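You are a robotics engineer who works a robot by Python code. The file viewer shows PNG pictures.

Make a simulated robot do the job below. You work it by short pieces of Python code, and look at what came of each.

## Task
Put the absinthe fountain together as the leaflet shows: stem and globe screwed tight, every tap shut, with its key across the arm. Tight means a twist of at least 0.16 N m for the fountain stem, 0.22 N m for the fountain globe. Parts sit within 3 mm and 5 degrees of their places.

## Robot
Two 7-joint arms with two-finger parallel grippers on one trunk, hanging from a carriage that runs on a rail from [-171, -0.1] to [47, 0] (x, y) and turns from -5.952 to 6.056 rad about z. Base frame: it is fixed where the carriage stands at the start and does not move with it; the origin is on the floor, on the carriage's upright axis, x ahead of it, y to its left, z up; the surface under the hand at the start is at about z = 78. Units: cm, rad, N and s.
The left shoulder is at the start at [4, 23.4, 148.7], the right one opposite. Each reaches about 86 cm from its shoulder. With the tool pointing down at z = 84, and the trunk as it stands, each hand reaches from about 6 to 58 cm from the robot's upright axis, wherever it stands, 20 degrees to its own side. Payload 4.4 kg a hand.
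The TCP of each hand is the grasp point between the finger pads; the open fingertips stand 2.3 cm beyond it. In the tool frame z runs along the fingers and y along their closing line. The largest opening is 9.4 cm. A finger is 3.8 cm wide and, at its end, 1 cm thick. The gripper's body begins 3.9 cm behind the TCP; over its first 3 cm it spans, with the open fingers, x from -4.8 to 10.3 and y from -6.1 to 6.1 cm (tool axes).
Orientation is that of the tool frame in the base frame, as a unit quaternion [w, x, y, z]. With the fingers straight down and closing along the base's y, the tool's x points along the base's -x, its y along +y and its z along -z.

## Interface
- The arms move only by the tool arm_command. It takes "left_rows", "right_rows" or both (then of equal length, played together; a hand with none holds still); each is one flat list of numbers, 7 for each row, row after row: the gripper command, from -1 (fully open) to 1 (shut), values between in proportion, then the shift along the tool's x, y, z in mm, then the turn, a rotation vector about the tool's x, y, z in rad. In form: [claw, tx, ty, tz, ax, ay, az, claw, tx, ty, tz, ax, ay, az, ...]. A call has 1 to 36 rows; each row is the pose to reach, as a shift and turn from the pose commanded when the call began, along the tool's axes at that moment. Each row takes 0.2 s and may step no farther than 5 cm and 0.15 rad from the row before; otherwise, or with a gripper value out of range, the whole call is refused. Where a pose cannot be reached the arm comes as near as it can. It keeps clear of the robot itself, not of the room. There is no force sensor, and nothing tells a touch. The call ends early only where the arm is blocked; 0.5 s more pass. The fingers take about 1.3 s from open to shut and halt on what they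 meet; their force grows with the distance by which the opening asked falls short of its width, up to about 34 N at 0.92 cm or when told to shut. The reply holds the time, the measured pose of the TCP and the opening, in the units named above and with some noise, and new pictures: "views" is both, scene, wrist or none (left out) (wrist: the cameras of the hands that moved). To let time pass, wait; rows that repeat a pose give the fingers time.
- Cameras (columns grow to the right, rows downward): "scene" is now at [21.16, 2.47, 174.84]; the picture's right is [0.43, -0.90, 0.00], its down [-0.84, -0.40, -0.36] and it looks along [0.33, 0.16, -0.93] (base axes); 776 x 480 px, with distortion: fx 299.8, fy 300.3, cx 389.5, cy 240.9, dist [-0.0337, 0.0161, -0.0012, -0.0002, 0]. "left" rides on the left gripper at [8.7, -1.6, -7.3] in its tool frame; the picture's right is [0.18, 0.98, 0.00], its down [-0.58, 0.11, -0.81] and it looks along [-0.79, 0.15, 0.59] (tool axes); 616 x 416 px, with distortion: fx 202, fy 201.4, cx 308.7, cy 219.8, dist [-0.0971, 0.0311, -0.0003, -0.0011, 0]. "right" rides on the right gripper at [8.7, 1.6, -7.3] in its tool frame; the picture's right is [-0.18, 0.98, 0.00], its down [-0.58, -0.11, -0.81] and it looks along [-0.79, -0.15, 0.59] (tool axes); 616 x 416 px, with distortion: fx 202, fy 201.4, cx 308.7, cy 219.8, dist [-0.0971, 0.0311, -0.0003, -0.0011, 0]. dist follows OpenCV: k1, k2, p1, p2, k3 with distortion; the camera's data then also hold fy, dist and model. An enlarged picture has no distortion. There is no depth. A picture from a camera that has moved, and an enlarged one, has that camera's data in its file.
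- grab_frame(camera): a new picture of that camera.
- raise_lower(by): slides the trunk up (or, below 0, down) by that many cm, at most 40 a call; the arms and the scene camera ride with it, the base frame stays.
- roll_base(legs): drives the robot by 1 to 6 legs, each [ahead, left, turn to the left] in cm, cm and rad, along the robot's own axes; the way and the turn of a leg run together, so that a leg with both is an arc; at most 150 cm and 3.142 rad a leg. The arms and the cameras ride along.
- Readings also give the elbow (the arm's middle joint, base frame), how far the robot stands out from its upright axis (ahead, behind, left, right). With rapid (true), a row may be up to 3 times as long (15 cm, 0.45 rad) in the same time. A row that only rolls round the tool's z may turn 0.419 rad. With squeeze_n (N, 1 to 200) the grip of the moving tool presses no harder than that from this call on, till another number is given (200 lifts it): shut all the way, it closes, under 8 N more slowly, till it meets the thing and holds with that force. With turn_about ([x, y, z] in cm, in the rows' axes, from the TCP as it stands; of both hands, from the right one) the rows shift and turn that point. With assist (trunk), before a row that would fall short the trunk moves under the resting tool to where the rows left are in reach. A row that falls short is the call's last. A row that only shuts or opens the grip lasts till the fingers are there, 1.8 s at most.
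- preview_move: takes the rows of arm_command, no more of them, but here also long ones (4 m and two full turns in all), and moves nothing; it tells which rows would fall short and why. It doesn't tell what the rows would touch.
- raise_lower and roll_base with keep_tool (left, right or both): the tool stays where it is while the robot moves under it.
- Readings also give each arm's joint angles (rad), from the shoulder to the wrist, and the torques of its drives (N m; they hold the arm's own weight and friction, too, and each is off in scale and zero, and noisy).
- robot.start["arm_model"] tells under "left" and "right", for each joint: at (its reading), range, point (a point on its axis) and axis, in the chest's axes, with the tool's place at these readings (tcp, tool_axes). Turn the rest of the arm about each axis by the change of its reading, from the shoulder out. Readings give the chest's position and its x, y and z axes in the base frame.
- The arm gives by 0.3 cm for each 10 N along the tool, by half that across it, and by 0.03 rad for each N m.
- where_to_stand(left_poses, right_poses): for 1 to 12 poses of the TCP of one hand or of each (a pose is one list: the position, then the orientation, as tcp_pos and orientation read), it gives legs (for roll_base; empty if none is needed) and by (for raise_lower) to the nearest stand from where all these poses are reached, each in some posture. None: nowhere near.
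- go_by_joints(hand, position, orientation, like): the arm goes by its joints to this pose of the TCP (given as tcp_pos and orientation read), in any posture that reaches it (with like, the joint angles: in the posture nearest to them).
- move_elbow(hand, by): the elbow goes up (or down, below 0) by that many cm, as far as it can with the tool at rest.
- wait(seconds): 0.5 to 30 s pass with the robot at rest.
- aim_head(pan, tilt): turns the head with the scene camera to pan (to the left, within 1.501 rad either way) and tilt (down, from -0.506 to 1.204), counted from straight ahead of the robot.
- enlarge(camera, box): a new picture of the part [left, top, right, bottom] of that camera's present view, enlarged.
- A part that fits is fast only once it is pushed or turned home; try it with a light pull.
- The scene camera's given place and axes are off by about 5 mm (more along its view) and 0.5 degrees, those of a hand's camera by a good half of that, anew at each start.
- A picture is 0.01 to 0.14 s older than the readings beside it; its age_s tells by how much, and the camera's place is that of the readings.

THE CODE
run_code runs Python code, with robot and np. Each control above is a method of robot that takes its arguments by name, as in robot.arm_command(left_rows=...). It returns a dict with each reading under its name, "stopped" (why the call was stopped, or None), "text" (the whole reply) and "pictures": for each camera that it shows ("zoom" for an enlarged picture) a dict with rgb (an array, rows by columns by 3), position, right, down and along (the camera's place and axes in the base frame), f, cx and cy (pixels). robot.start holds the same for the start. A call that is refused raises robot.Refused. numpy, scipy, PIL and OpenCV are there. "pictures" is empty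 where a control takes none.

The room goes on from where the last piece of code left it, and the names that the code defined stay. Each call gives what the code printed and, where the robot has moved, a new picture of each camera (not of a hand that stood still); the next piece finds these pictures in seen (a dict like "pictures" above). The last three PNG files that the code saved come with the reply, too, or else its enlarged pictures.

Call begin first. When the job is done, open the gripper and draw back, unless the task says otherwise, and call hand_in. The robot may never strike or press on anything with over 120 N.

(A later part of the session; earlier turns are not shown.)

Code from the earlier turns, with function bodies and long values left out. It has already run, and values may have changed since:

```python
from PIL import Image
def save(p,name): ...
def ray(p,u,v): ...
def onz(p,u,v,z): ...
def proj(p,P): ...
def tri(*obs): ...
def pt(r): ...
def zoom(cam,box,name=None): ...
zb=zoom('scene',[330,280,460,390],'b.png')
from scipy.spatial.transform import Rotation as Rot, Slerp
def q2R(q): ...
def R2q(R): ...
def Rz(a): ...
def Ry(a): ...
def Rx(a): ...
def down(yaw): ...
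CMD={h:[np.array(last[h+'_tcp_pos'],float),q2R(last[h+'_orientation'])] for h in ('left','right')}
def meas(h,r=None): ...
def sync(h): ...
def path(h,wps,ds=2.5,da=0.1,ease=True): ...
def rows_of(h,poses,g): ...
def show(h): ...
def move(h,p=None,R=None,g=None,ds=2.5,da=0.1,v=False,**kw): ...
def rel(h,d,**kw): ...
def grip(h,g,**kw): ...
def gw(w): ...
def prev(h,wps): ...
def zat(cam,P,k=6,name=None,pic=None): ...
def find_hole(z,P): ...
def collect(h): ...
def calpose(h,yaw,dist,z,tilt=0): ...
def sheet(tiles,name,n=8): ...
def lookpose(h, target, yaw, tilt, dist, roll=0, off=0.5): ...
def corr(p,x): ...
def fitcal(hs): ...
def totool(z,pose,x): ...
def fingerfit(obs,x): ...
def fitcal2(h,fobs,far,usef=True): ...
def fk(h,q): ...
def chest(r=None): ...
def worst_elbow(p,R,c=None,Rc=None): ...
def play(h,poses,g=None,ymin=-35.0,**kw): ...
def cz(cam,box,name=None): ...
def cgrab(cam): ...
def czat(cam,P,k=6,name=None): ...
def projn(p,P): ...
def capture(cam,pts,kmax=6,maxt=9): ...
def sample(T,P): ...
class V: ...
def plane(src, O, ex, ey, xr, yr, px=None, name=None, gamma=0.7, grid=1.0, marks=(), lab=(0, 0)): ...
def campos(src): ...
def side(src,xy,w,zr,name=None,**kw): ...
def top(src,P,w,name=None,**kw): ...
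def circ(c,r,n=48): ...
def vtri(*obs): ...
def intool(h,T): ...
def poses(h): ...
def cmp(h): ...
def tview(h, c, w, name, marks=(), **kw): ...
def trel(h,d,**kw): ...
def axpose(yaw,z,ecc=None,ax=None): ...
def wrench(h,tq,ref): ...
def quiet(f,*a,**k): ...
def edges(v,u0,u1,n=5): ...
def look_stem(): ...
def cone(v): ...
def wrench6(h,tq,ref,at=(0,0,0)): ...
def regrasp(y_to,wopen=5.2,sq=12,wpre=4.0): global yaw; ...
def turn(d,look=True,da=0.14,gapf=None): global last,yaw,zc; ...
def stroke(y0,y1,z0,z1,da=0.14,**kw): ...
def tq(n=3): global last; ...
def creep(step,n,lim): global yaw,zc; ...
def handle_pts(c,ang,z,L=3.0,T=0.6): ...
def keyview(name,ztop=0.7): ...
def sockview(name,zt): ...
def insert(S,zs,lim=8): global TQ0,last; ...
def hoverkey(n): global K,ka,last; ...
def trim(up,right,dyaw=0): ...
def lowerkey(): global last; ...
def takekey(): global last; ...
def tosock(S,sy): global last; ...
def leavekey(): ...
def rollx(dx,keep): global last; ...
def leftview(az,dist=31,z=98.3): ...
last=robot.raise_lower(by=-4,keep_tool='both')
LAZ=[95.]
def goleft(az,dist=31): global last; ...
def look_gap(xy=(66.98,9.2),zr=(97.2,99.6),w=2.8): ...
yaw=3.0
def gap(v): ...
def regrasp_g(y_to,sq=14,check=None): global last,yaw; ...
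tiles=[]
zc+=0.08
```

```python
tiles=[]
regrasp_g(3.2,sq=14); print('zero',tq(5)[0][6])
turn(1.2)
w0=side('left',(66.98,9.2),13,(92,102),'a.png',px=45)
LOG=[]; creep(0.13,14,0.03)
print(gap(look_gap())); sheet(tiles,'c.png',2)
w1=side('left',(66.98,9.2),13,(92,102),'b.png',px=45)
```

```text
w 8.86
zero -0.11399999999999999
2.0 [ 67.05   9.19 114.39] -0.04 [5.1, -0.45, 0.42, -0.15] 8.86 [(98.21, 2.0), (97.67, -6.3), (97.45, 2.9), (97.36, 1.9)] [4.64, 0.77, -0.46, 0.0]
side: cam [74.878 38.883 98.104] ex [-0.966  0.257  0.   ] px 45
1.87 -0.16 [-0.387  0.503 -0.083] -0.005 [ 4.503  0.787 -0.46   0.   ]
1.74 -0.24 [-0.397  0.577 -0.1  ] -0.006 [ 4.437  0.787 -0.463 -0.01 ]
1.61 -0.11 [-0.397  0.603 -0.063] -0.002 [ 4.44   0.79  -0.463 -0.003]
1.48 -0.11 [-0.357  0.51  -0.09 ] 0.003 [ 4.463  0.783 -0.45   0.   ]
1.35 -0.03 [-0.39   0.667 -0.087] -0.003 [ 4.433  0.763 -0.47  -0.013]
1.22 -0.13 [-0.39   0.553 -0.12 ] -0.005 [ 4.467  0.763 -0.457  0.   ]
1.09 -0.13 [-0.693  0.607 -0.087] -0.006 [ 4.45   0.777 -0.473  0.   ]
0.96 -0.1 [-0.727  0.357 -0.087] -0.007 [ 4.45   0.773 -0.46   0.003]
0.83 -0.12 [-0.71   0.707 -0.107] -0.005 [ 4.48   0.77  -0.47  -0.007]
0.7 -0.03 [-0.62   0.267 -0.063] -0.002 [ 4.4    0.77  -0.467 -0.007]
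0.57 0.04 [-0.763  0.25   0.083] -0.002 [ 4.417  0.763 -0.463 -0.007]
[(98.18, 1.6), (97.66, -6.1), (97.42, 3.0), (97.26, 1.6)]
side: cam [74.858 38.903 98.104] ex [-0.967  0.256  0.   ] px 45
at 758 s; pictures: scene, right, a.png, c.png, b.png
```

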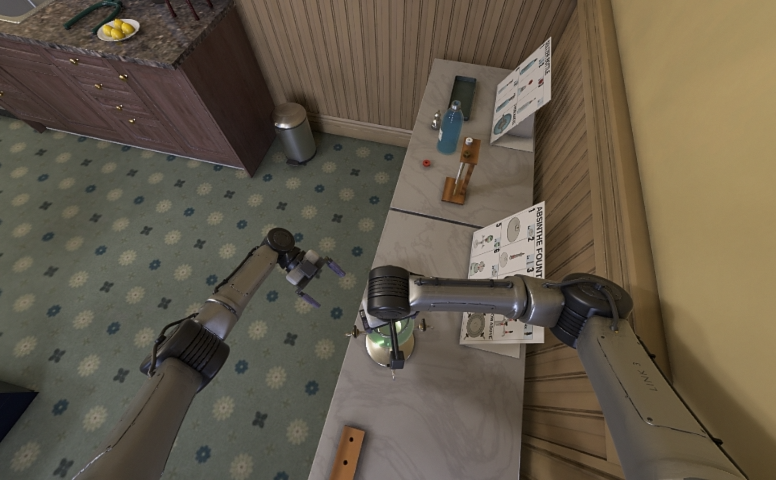

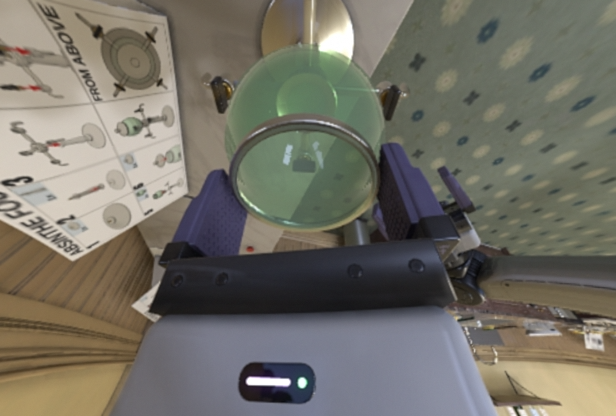

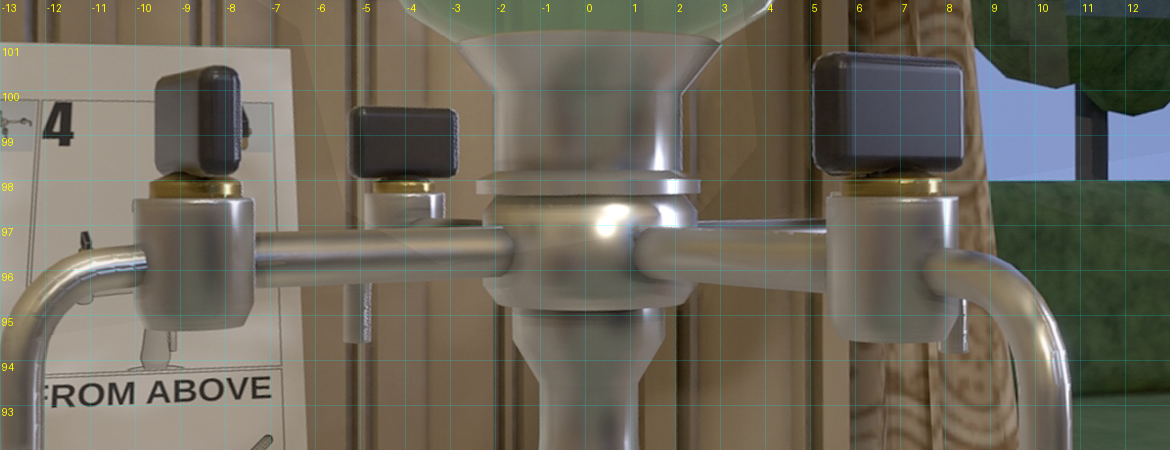

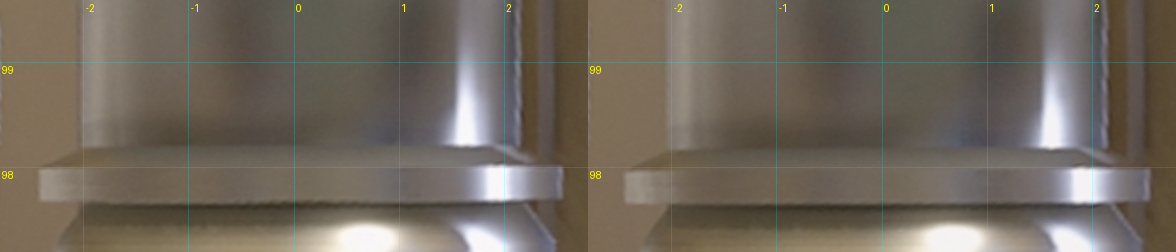

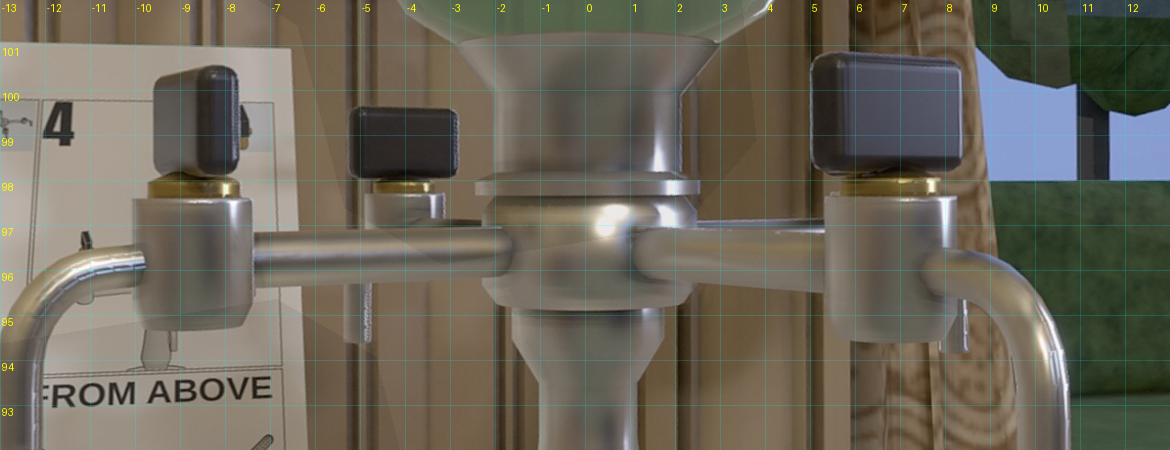

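```python
print(tq(5)[0][6])
creep(0.05,6,0.205)
print(tq(6)[0][6])
w2=side('left',(66.98,9.2),13,(92,102),'b.png',px=45)
```

```text
0.02
0.52 0.11 [-0.66   0.22   0.053] 0.006 [ 4.317  0.78  -0.467 -0.007]
0.47 0.04 [-0.717  0.193  0.087] 0.006 [ 4.45   0.79  -0.47   0.007]
0.42 0.2 [-0.647  0.307  0.16 ] 0.005 [ 4.417  0.773 -0.463  0.003]
0.37 0.19 [-0.64   0.313  0.143] 0.004 [ 4.447  0.78  -0.47  -0.007]
0.32 0.16 [-0.287  0.09   0.083] 0.007 [ 4.477  0.787 -0.46  -0.013]
0.27 0.2 [-0.387  0.177  0.13 ] 0.007 [ 4.463  0.773 -0.463 -0.003]
0.08166666666666668
side: cam [74.878 38.923 98.114] ex [-0.966  0.257  0.   ] px 45
at 776 s; pictures: scene, right, b.png
```

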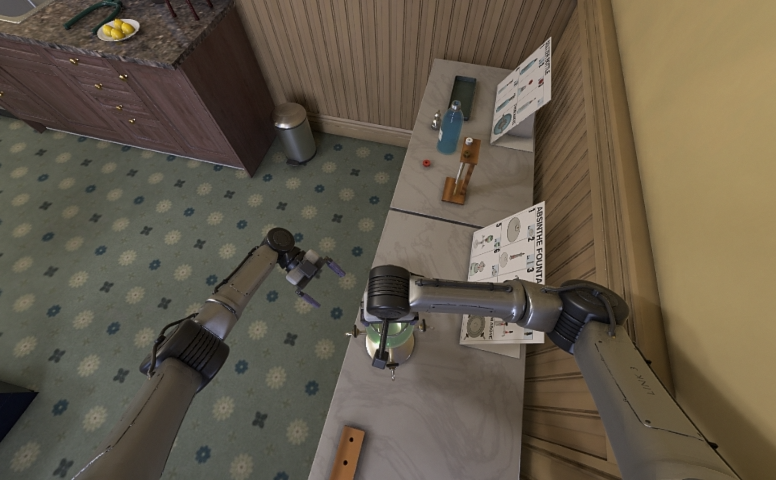

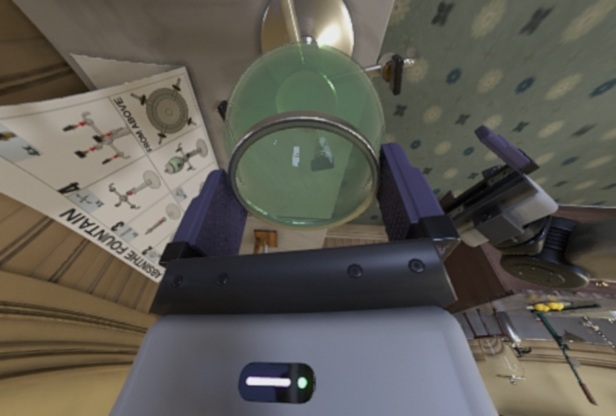

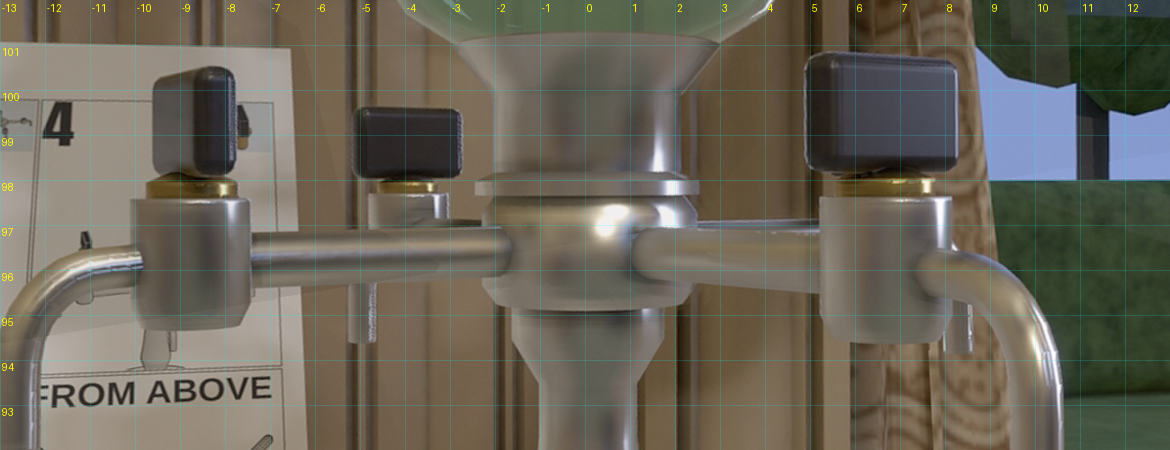

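```python
print(last['right_gripper_width'],meas('right')[0],CMD['right'][0])
g0=tview('right',(0,0,1.45),5.5,'a.png',marks=[circ((0,0,1.45),4.4,72),(0,0,1.45)])
f0=side('left',(66.98,9.2),3,(97.3,99.0),px=150,grid=0)
creep(0.06,1,0.3); print(tq(8)[0][6],last['right_gripper_width'])
g1=tview('right',(0,0,1.45),5.5,'b.png',marks=[circ((0,0,1.45),4.4,72),(0,0,1.45)])
f1=side('left',(66.98,9.2),3,(97.3,99.0),px=150,grid=0)
w3=side('left',(66.98,9.2),13,(92,102),px=45)
Image.fromarray(np.vstack([np.array(f0.img),np.array(f1.img),np.array(w2.img)[:220,270:],np.array(w3.img)[:220,270:]])).save('c.png')
```

```text
8.83 [ 67.03   9.33 114.31] [ 67.017   9.322 114.243]
side: cam [74.878 38.923 98.114] ex [-0.966  0.257  0.   ] px 150
0.21 0.18 [-0.107  0.133  0.207] 0.012 [ 4.51   0.783 -0.463 -0.003]
0.11875000000000001 8.82
side: cam [74.948 38.954 98.115] ex [-0.966  0.259  0.   ] px 150
side: cam [74.948 38.954 98.115] ex [-0.966  0.259  0.   ] px 45
at 782 s; pictures: scene, right, a.png, b.png, c.png
```

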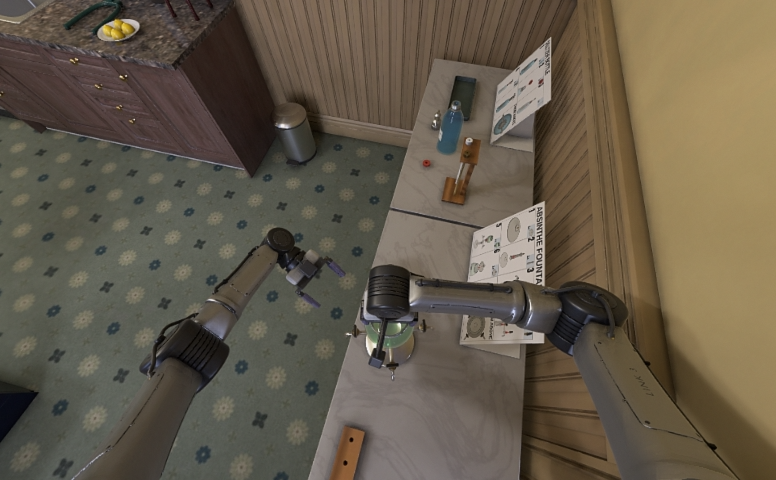

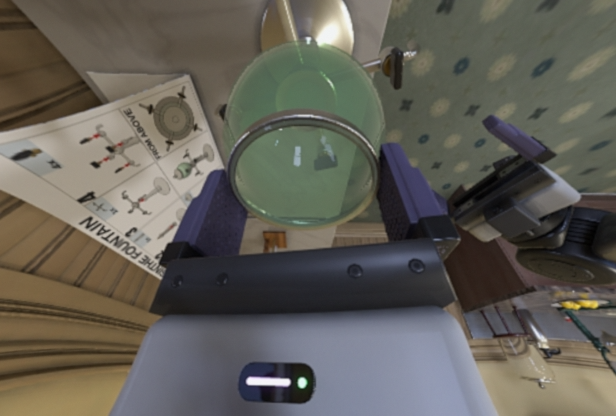

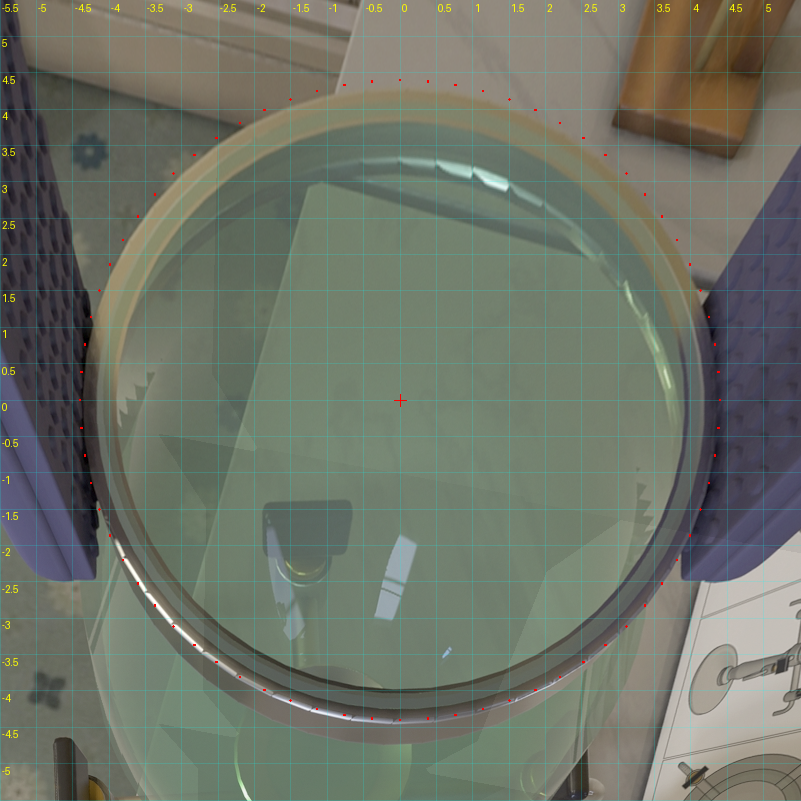

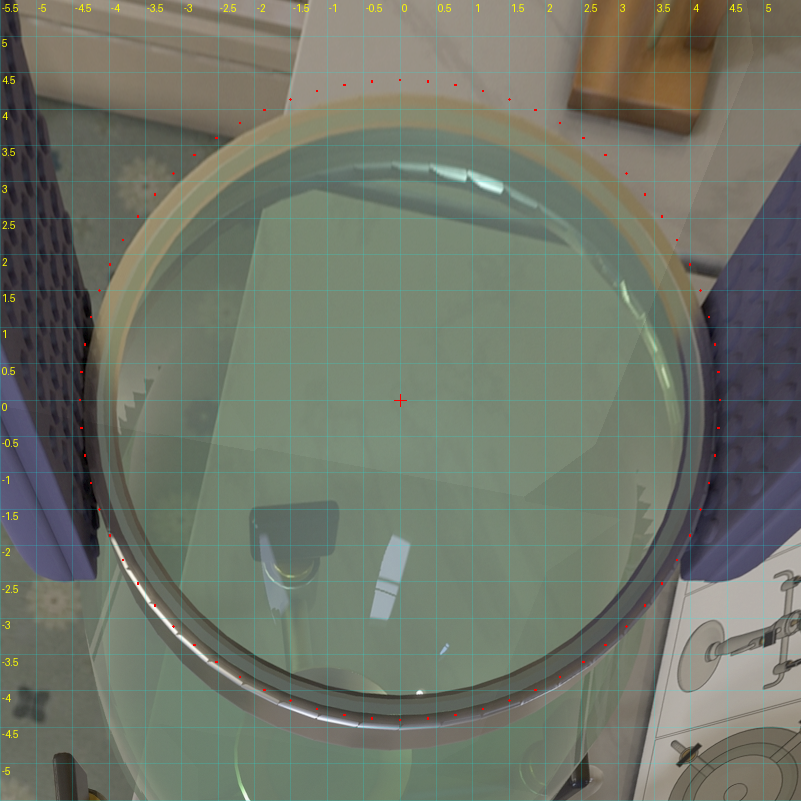

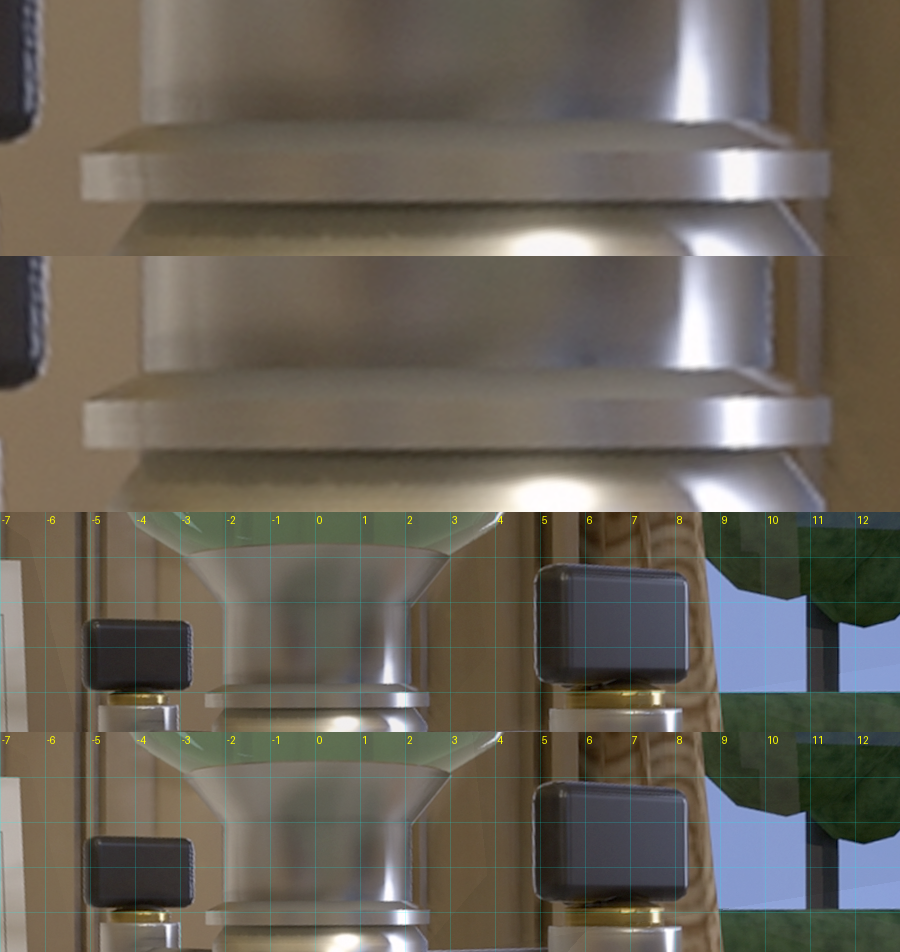

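```python
zc=114.25
regrasp_g(1.2,sq=28,check='a.png'); print('zero',tq(6)[0][6])
w3=side('left',(66.98,9.2),13,(92,102),px=45)
for i in range(10):
    stroke(yaw,yaw-0.03,zc,zc); yaw-=0.03; t1=last['right_joint torques'][6]; a,b=tq(5)
    print(round(yaw,2),t1,a[4:],Rot.from_matrix(meas('right')[1]@CMD['right'][1].T).as_rotvec()[2].round(3),last['right_gripper_width'])
    if a[6]>0.215: break
w4=side('left',(66.98,9.2),13,(92,102),px=45)
Image.fromarray(np.vstack([np.array(w3.img)[:300],np.array(w4.img)[:300]])).save('c.png')
g1=tview('right',(0,0,1.45),5.5,'b.png',marks=[circ((0,0,1.45),4.4,72),(0,0,1.45)])
```

```text
w 8.81
zero -0.10833333333333332
side: cam [74.938 38.964 98.105] ex [-0.966  0.258  0.   ] px 45
1.17 0.22 [ 0.168 -0.264  0.228] 0.011 8.81
side: cam [74.928 38.994 98.115] ex [-0.966  0.258  0.   ] px 45
at 795 s; pictures: scene, right, a.png, c.png, b.png
```

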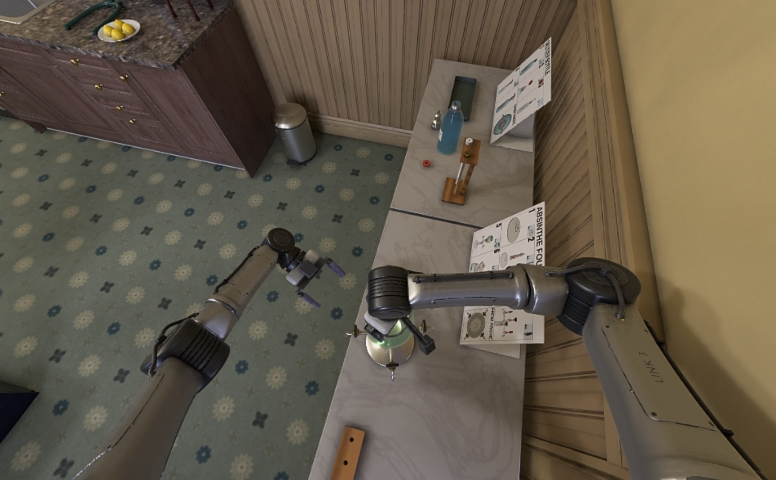

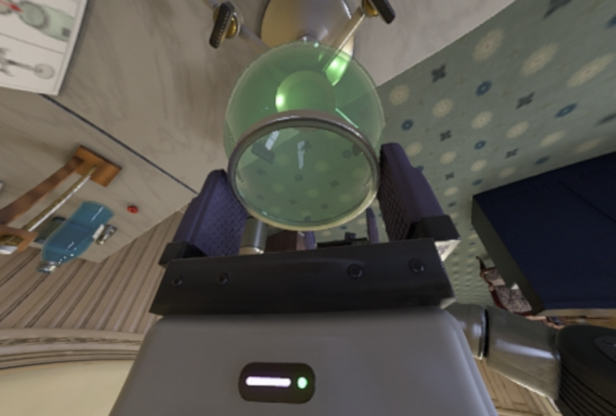

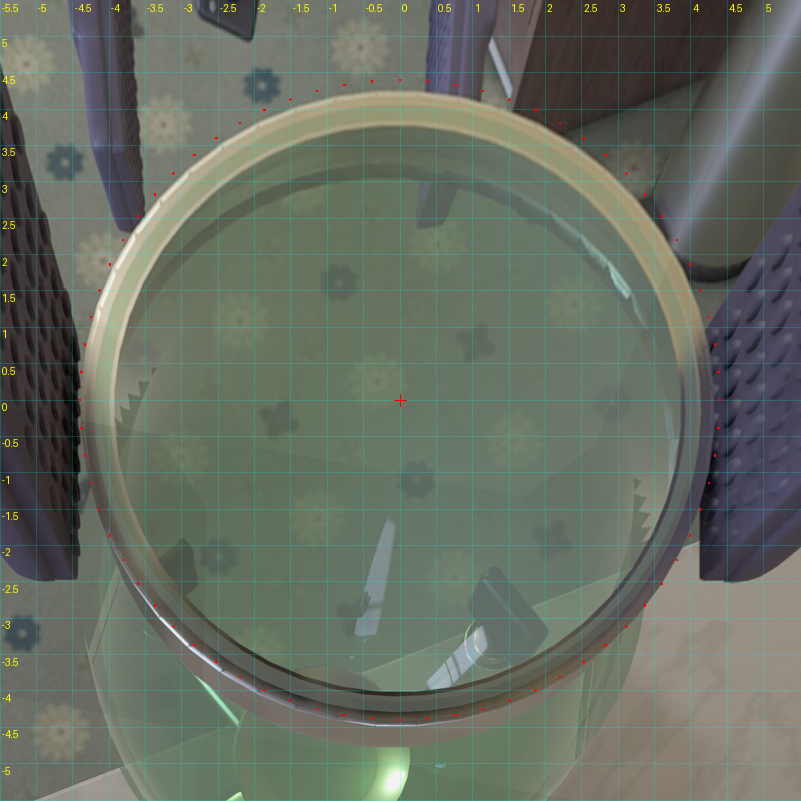

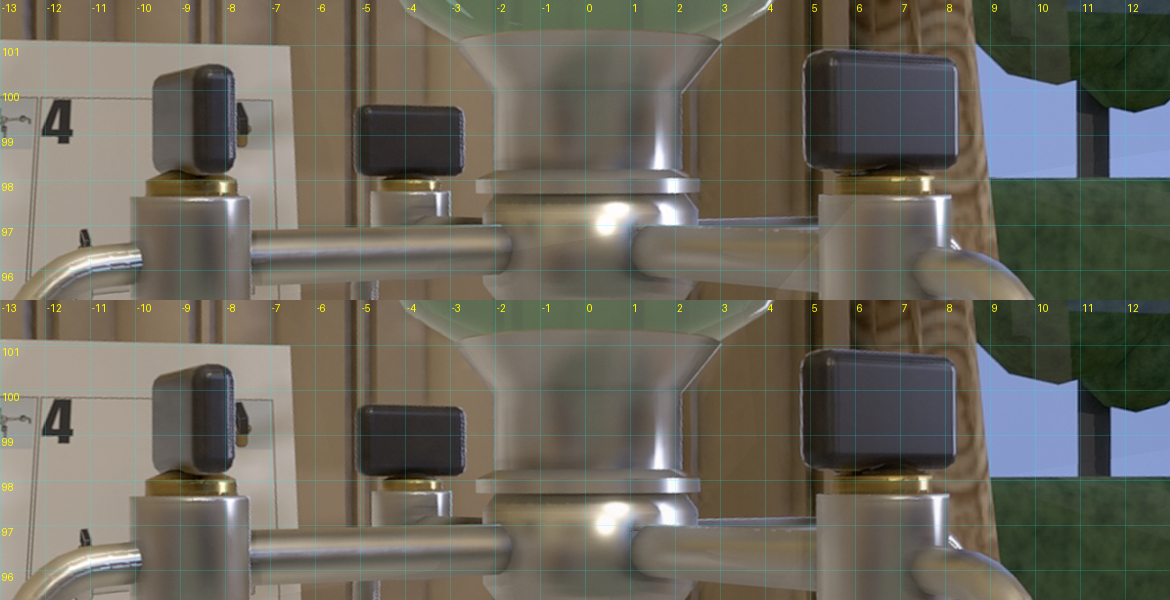

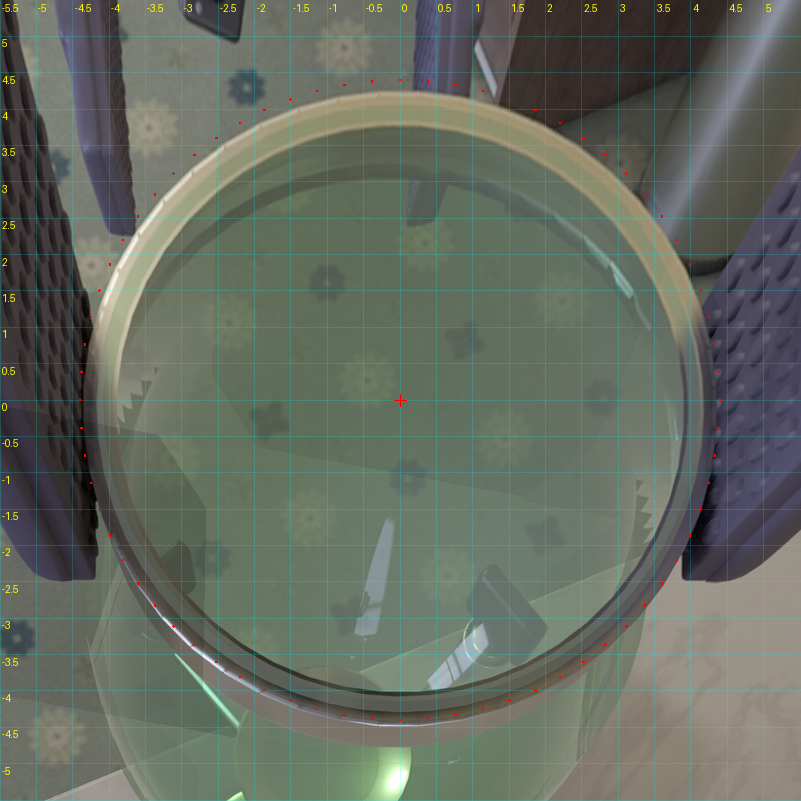

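```python
stroke(yaw,yaw-0.03,zc,zc); yaw-=0.03; t1=last['right_joint torques'][6]; a,b=tq(8); print(t1,a[4:])
w5=side('left',(66.98,9.2),13,(92,102),px=45)
grip('right',-1); print('zero',tq(6)[0][6])
move('right',*axpose(yaw,zc+2.5),ds=0.7); move('right',*axpose(yaw,120),ds=1.2); last=robot.wait(seconds=0.5)
w6=side('left',(66.98,9.2),13,(92,102),px=45)
Image.fromarray(np.vstack([np.array(w.img)[:300] for w in (w4,w5,w6)])).save('c.png'); show('right')
```

```text
0.33 [-0.287  0.091  0.196]
side: cam [74.898 38.944 98.095] ex [-0.966  0.257  0.   ] px 45
zero -0.11333333333333334
side: cam [74.948 38.954 98.115] ex [-0.966  0.259  0.   ] px 45
right p [ 67.08   9.22 120.04] err [ 0.063 -0.102  0.04 ] rerr [-0.002 -0.001 -0.001] w 9.39 
   q [1.1, 0.33, -1.534, 1.995, 1.115, -1.644, 0.754] elb [74.58, -22.36, 135.22] 
   tq [16.88, -2.37, 8.0, 5.39, 0.0, 0.11, -0.1] out [61.9, 9.4, 42.8, 38.3] chest [30.96, 0.14, 151.65]
at 807 s; pictures: scene, right, c.png
```

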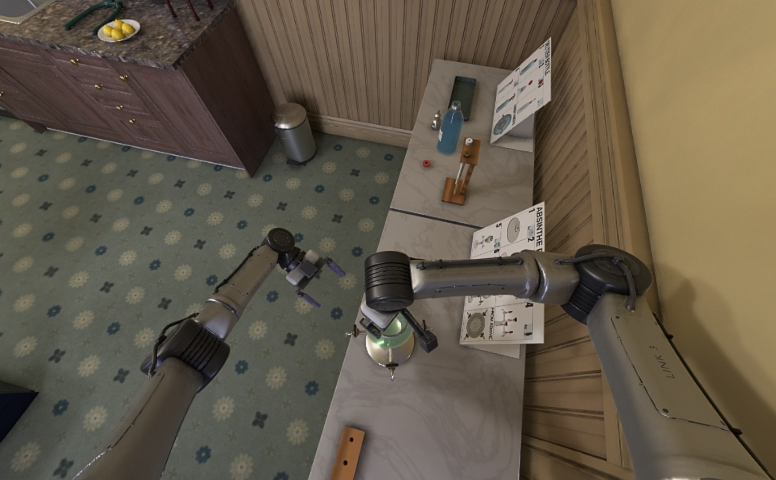

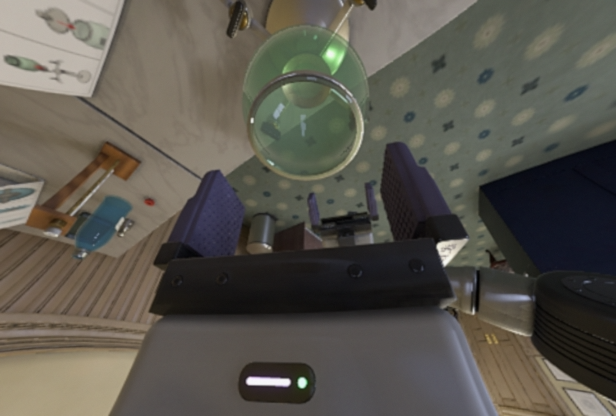

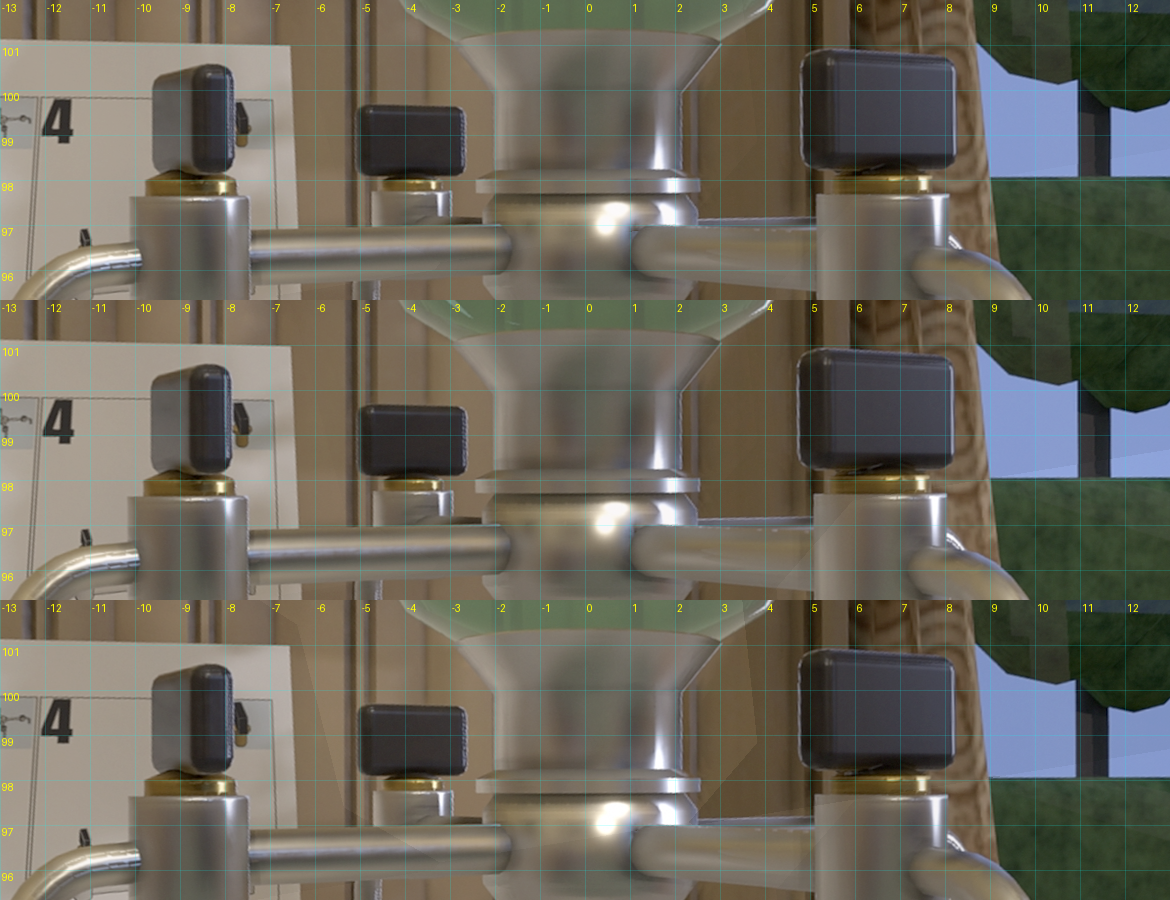

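```python
move('left',*leftview(95,37)); LAZ[0]=95
move('right',(67,9.3,121),down(0.3))
hd=last['robot x, y, heading'][2]
last=robot.roll_base(legs=[[-50*np.cos(hd),50*np.sin(hd),0]]); print(last['stopped'],last['robot x, y, heading']); sync('left'); sync('right'); show('right'); show('left')
move('right',(24,6,108),down(0.3)); last=robot.move_elbow(hand='right',by=-8); show('right')
Ld=onz(zb,586,377,82.3); print(Ld)
for z in (100,92,83): print(worst_elbow(np.array([Ld[0],Ld[1],z]),down(0.3)))
prev('right',[((24,-2,95),None),((Ld[0],Ld[1],90),None),((Ld[0],Ld[1],82.5),None)])
```

```text
None [-18.85, -0.06, 0.257]
right p [ 17.02   9.37 121.  ] err [0. 0. 0.] rerr [0. 0. 0.] w 9.39 
   q [1.002, 0.321, -1.4, 2.011, 1.07, -1.77, 1.541] elb [23.37, -22.16, 132.24] 
   tq [16.18, -2.33, 8.31, 5.43, 0.12, 0.18, -0.13] out [54.9, 9.4, 51.2, 38.5] chest [-18.94, -0.0, 151.58]
left p [ 17.64  35.93 102.39] err [0. 0. 0.] rerr [0. 0. 0.] w 9.37 
   q [0.456, 0.607, -0.737, 1.058, 1.911, -1.504, -1.972] elb [-10.6, 46.89, 123.94] 
   tq [13.82, 8.34, 6.07, 4.49, 0.83, -0.37, -0.01] out [54.9, 9.4, 51.2, 38.5] chest [-18.94, -0.0, 151.58]
right p [ 23.97   6.08 108.17] err [-0.03  0.08  0.17] rerr [-0.002  0.002 -0.001] w 9.39 
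   q [0.576, 0.311, -1.044, 1.705, 0.654, -1.731, 1.007] elb [13.33, -24.72, 121.76] 
   tq [15.28, -2.35, 5.75, 7.47, 0.01, 0.19, -0.05] out [54.9, 9.4, 51.2, 39.8] chest [-18.94, 0.02, 151.45]
[ 25.112 -11.889  82.3  ]
-40.165933953646174
-37.062740171752345
-31.48498128103241
every row is in reach
at 818 s; pictures: scene, right, left
```

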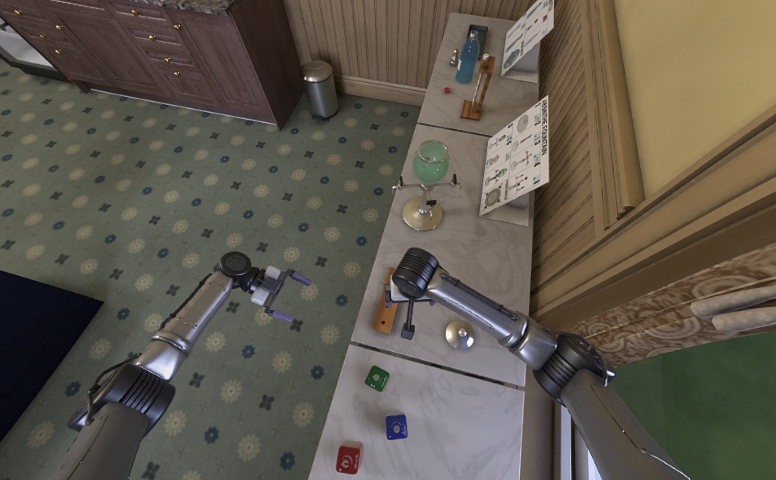

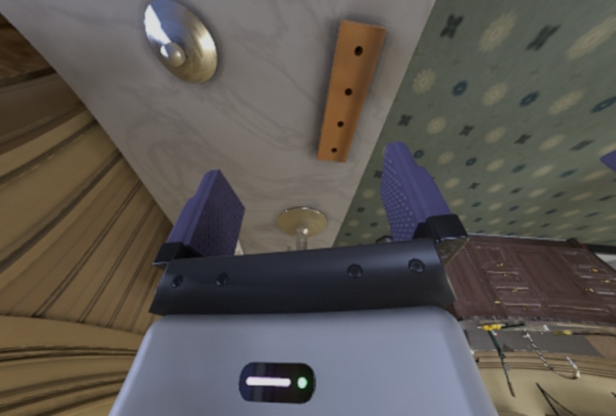

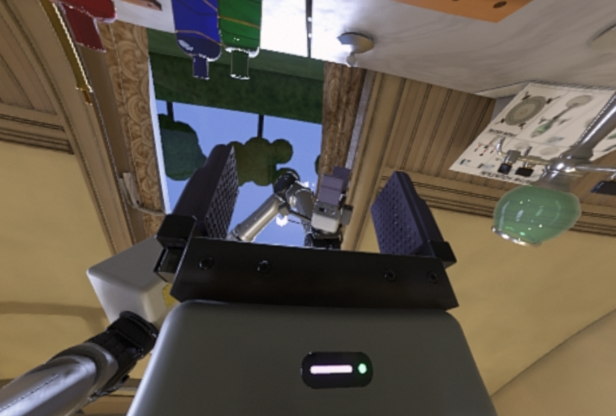

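```python
vs=side('left',(24.9,-11.9),5.5,(77,84),'b.png')
Sx=seen['scene']; print([onz(Sx,u,v,92) for u,v in [(377,379),(396,427),(347,461)]])
move('right',(24.5,-3,94),g=gw(5),v=True); move('right',(24.9,-11.9,88),ds=1.5); last=robot.wait(seconds=0.5); show('right')
v=tview('right',(0,0,5.7),5.5,'a.png',marks=[circ((0,0,5.7),1.1,24),(0,0,5.7),circ((0,0,9.0),4.4,72)])
```

```text
side: cam [16.584 46.198 97.926] ex [-0.99  -0.142  0.   ] px 81.82
[array([ 5.235,  9.764, 92.   ]), array([-4.102,  2.241, 92.   ]), array([-13.859,  11.794,  92.   ])]
right p [24.54 -2.99 94.09] err [0.04 0.01 0.09] rerr [0.    0.    0.001] w 4.98 
   q [0.421, 0.429, -1.058, 1.463, 0.588, -1.349, 0.82] elb [9.6, -30.22, 120.04] 
   tq [13.13, 0.58, 5.93, 8.35, -0.07, 0.22, -0.16] out [54.9, 9.4, 51.3, 44.9] chest [-18.96, 0.02, 151.45]
Traceback (most recent call last):
  File "code98", line 3, in <module>
    move('right',(24.5,-3,94),g=gw(5),v=True); move('right',(24.9,-11.9,88),ds=1.5); last=robot.wait(seconds=0.5); show('right')
                                               ~~~~^^^^^^^^^^^^^^^^^^^^^^^^^^^^^^^^
  File "code8", line 43, in move
    play(h,path(h,[(p,R)],ds,da),g,**kw)
    ~~~~^^^^^^^^^^^^^^^^^^^^^^^^^^^^^^^^
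  File "code19", line 5, in play
    if w<ymin: raise RuntimeError('elbow guard %.1f'%w)
               ^^^^^^^^^^^^^^^^^^^^^^^^^^^^^^^^^^^^^^^^
RuntimeError: elbow guard -35.0
at 820 s; pictures: scene, right, b.png
```

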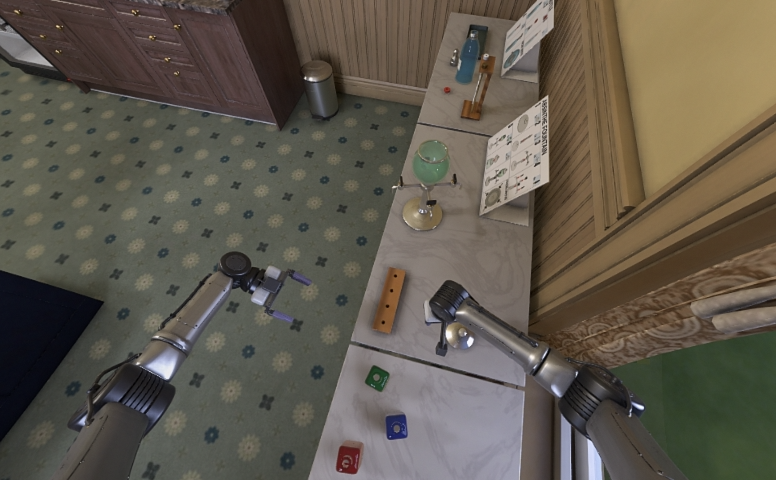

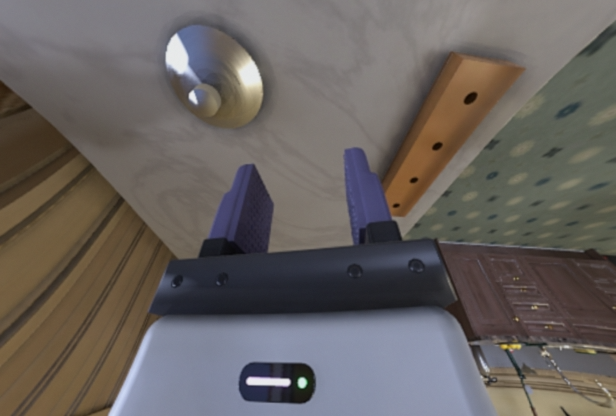

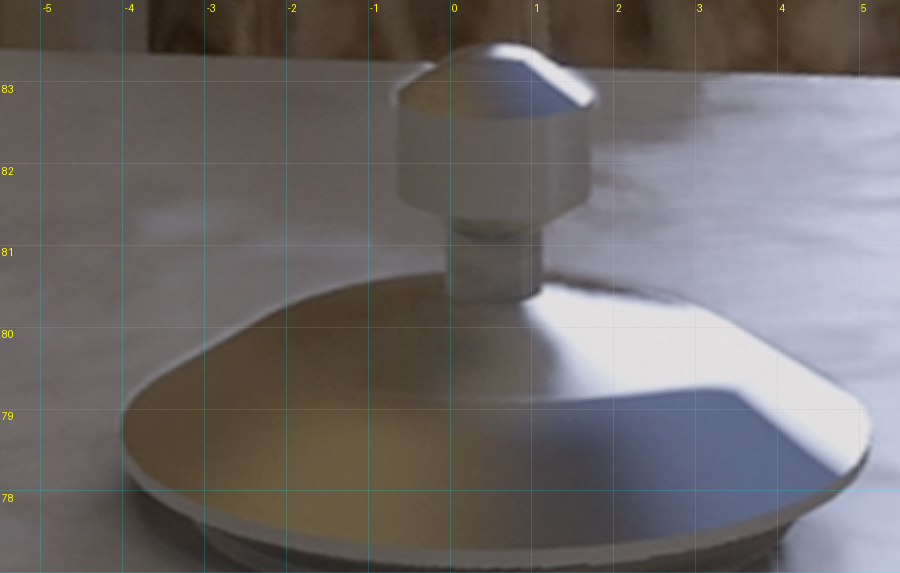

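```python
last=robot.raise_lower(by=3,keep_tool='both'); sync('left'); sync('right')
Ld=np.array([24.4,-11.9])
prev('right',[((*Ld,88),down(0.3)),((*Ld,83.2),None)])
move('right',(*Ld,88),down(0.3),ds=1.5); last=robot.wait(seconds=0.5); show('right')
v=tview('right',(0,0,5.1),5.5,'a.png',marks=[circ((0,0,5.1),1.2,24),(0,0,5.1),circ((0,0,9.1),4.6,72)])
```

```text
every row is in reach
right p [ 24.48 -11.79  87.99] err [ 0.08  0.11 -0.01] rerr [0.    0.    0.003] w 4.98 
   q [0.344, 0.489, -1.058, 1.222, 0.623, -1.058, 0.658] elb [7.55, -32.83, 122.62] 
   tq [11.83, 3.27, 4.78, 7.09, 0.0, 0.09, -0.04] out [55.1, 9.4, 49.5, 47.0] chest [-18.98, -0.0, 154.39]
at 824 s; pictures: scene, right, a.png
```

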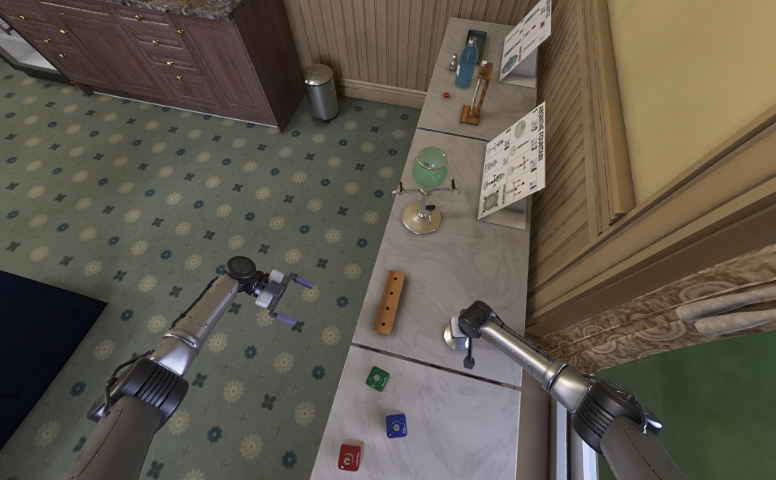

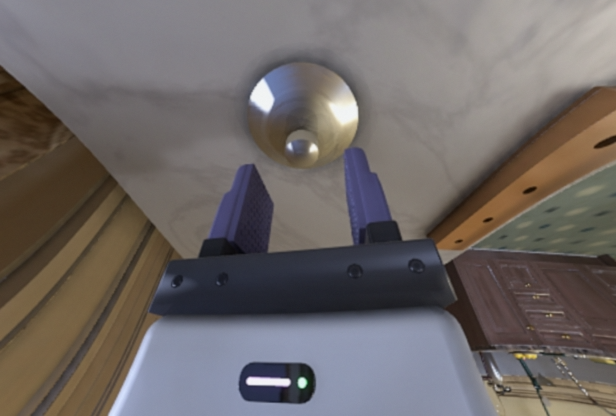

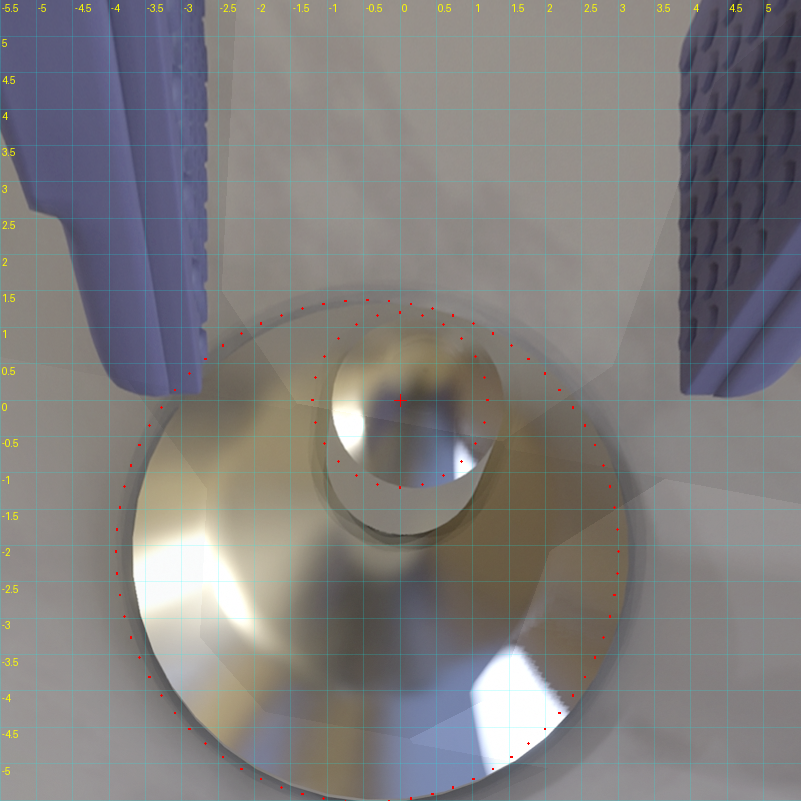

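```python
trim(-0.02,0.24); Ld=CMD['right'][0][:2].copy()
move('right',(*Ld,83.2),ds=1.0); last=robot.wait(seconds=0.5); show('right')
v=tview('right',(0,0,0.35),2.5,'a.png',marks=[circ((0,0,0.35),1.2,24),(0,0,0.35)])
grip('right',gw(3.2)); grip('right',1,squeeze_n=22); last=robot.wait(seconds=0.5); print(last['right_gripper_width'])
rel('right',(0,0,3),ds=0.8); last=robot.wait(seconds=0.5)
vs=side('left',Ld,5.5,(79,88),'b.png')
v=tview('right',(0,0,4.35),5.5,'c.png',marks=[circ((0,0,4.35),4.6,72)])
```

```text
right p [ 24.6  -12.09  83.22] err [0.148 0.045 0.02 ] rerr [0.    0.    0.003] w 4.98 
   q [0.361, 0.377, -1.073, 0.939, 0.651, -0.899, 0.553] elb [7.51, -29.27, 121.41] 
   tq [11.59, 2.64, 4.56, 6.59, 0.05, 0.08, -0.05] out [55.1, 9.4, 49.2, 42.9] chest [-18.95, 0.08, 154.56]
2.33
side: cam [16.534 46.218 97.936] ex [-0.991 -0.134  0.   ] px 81.82
at 831 s; pictures: scene, right, a.png, b.png, c.png
```

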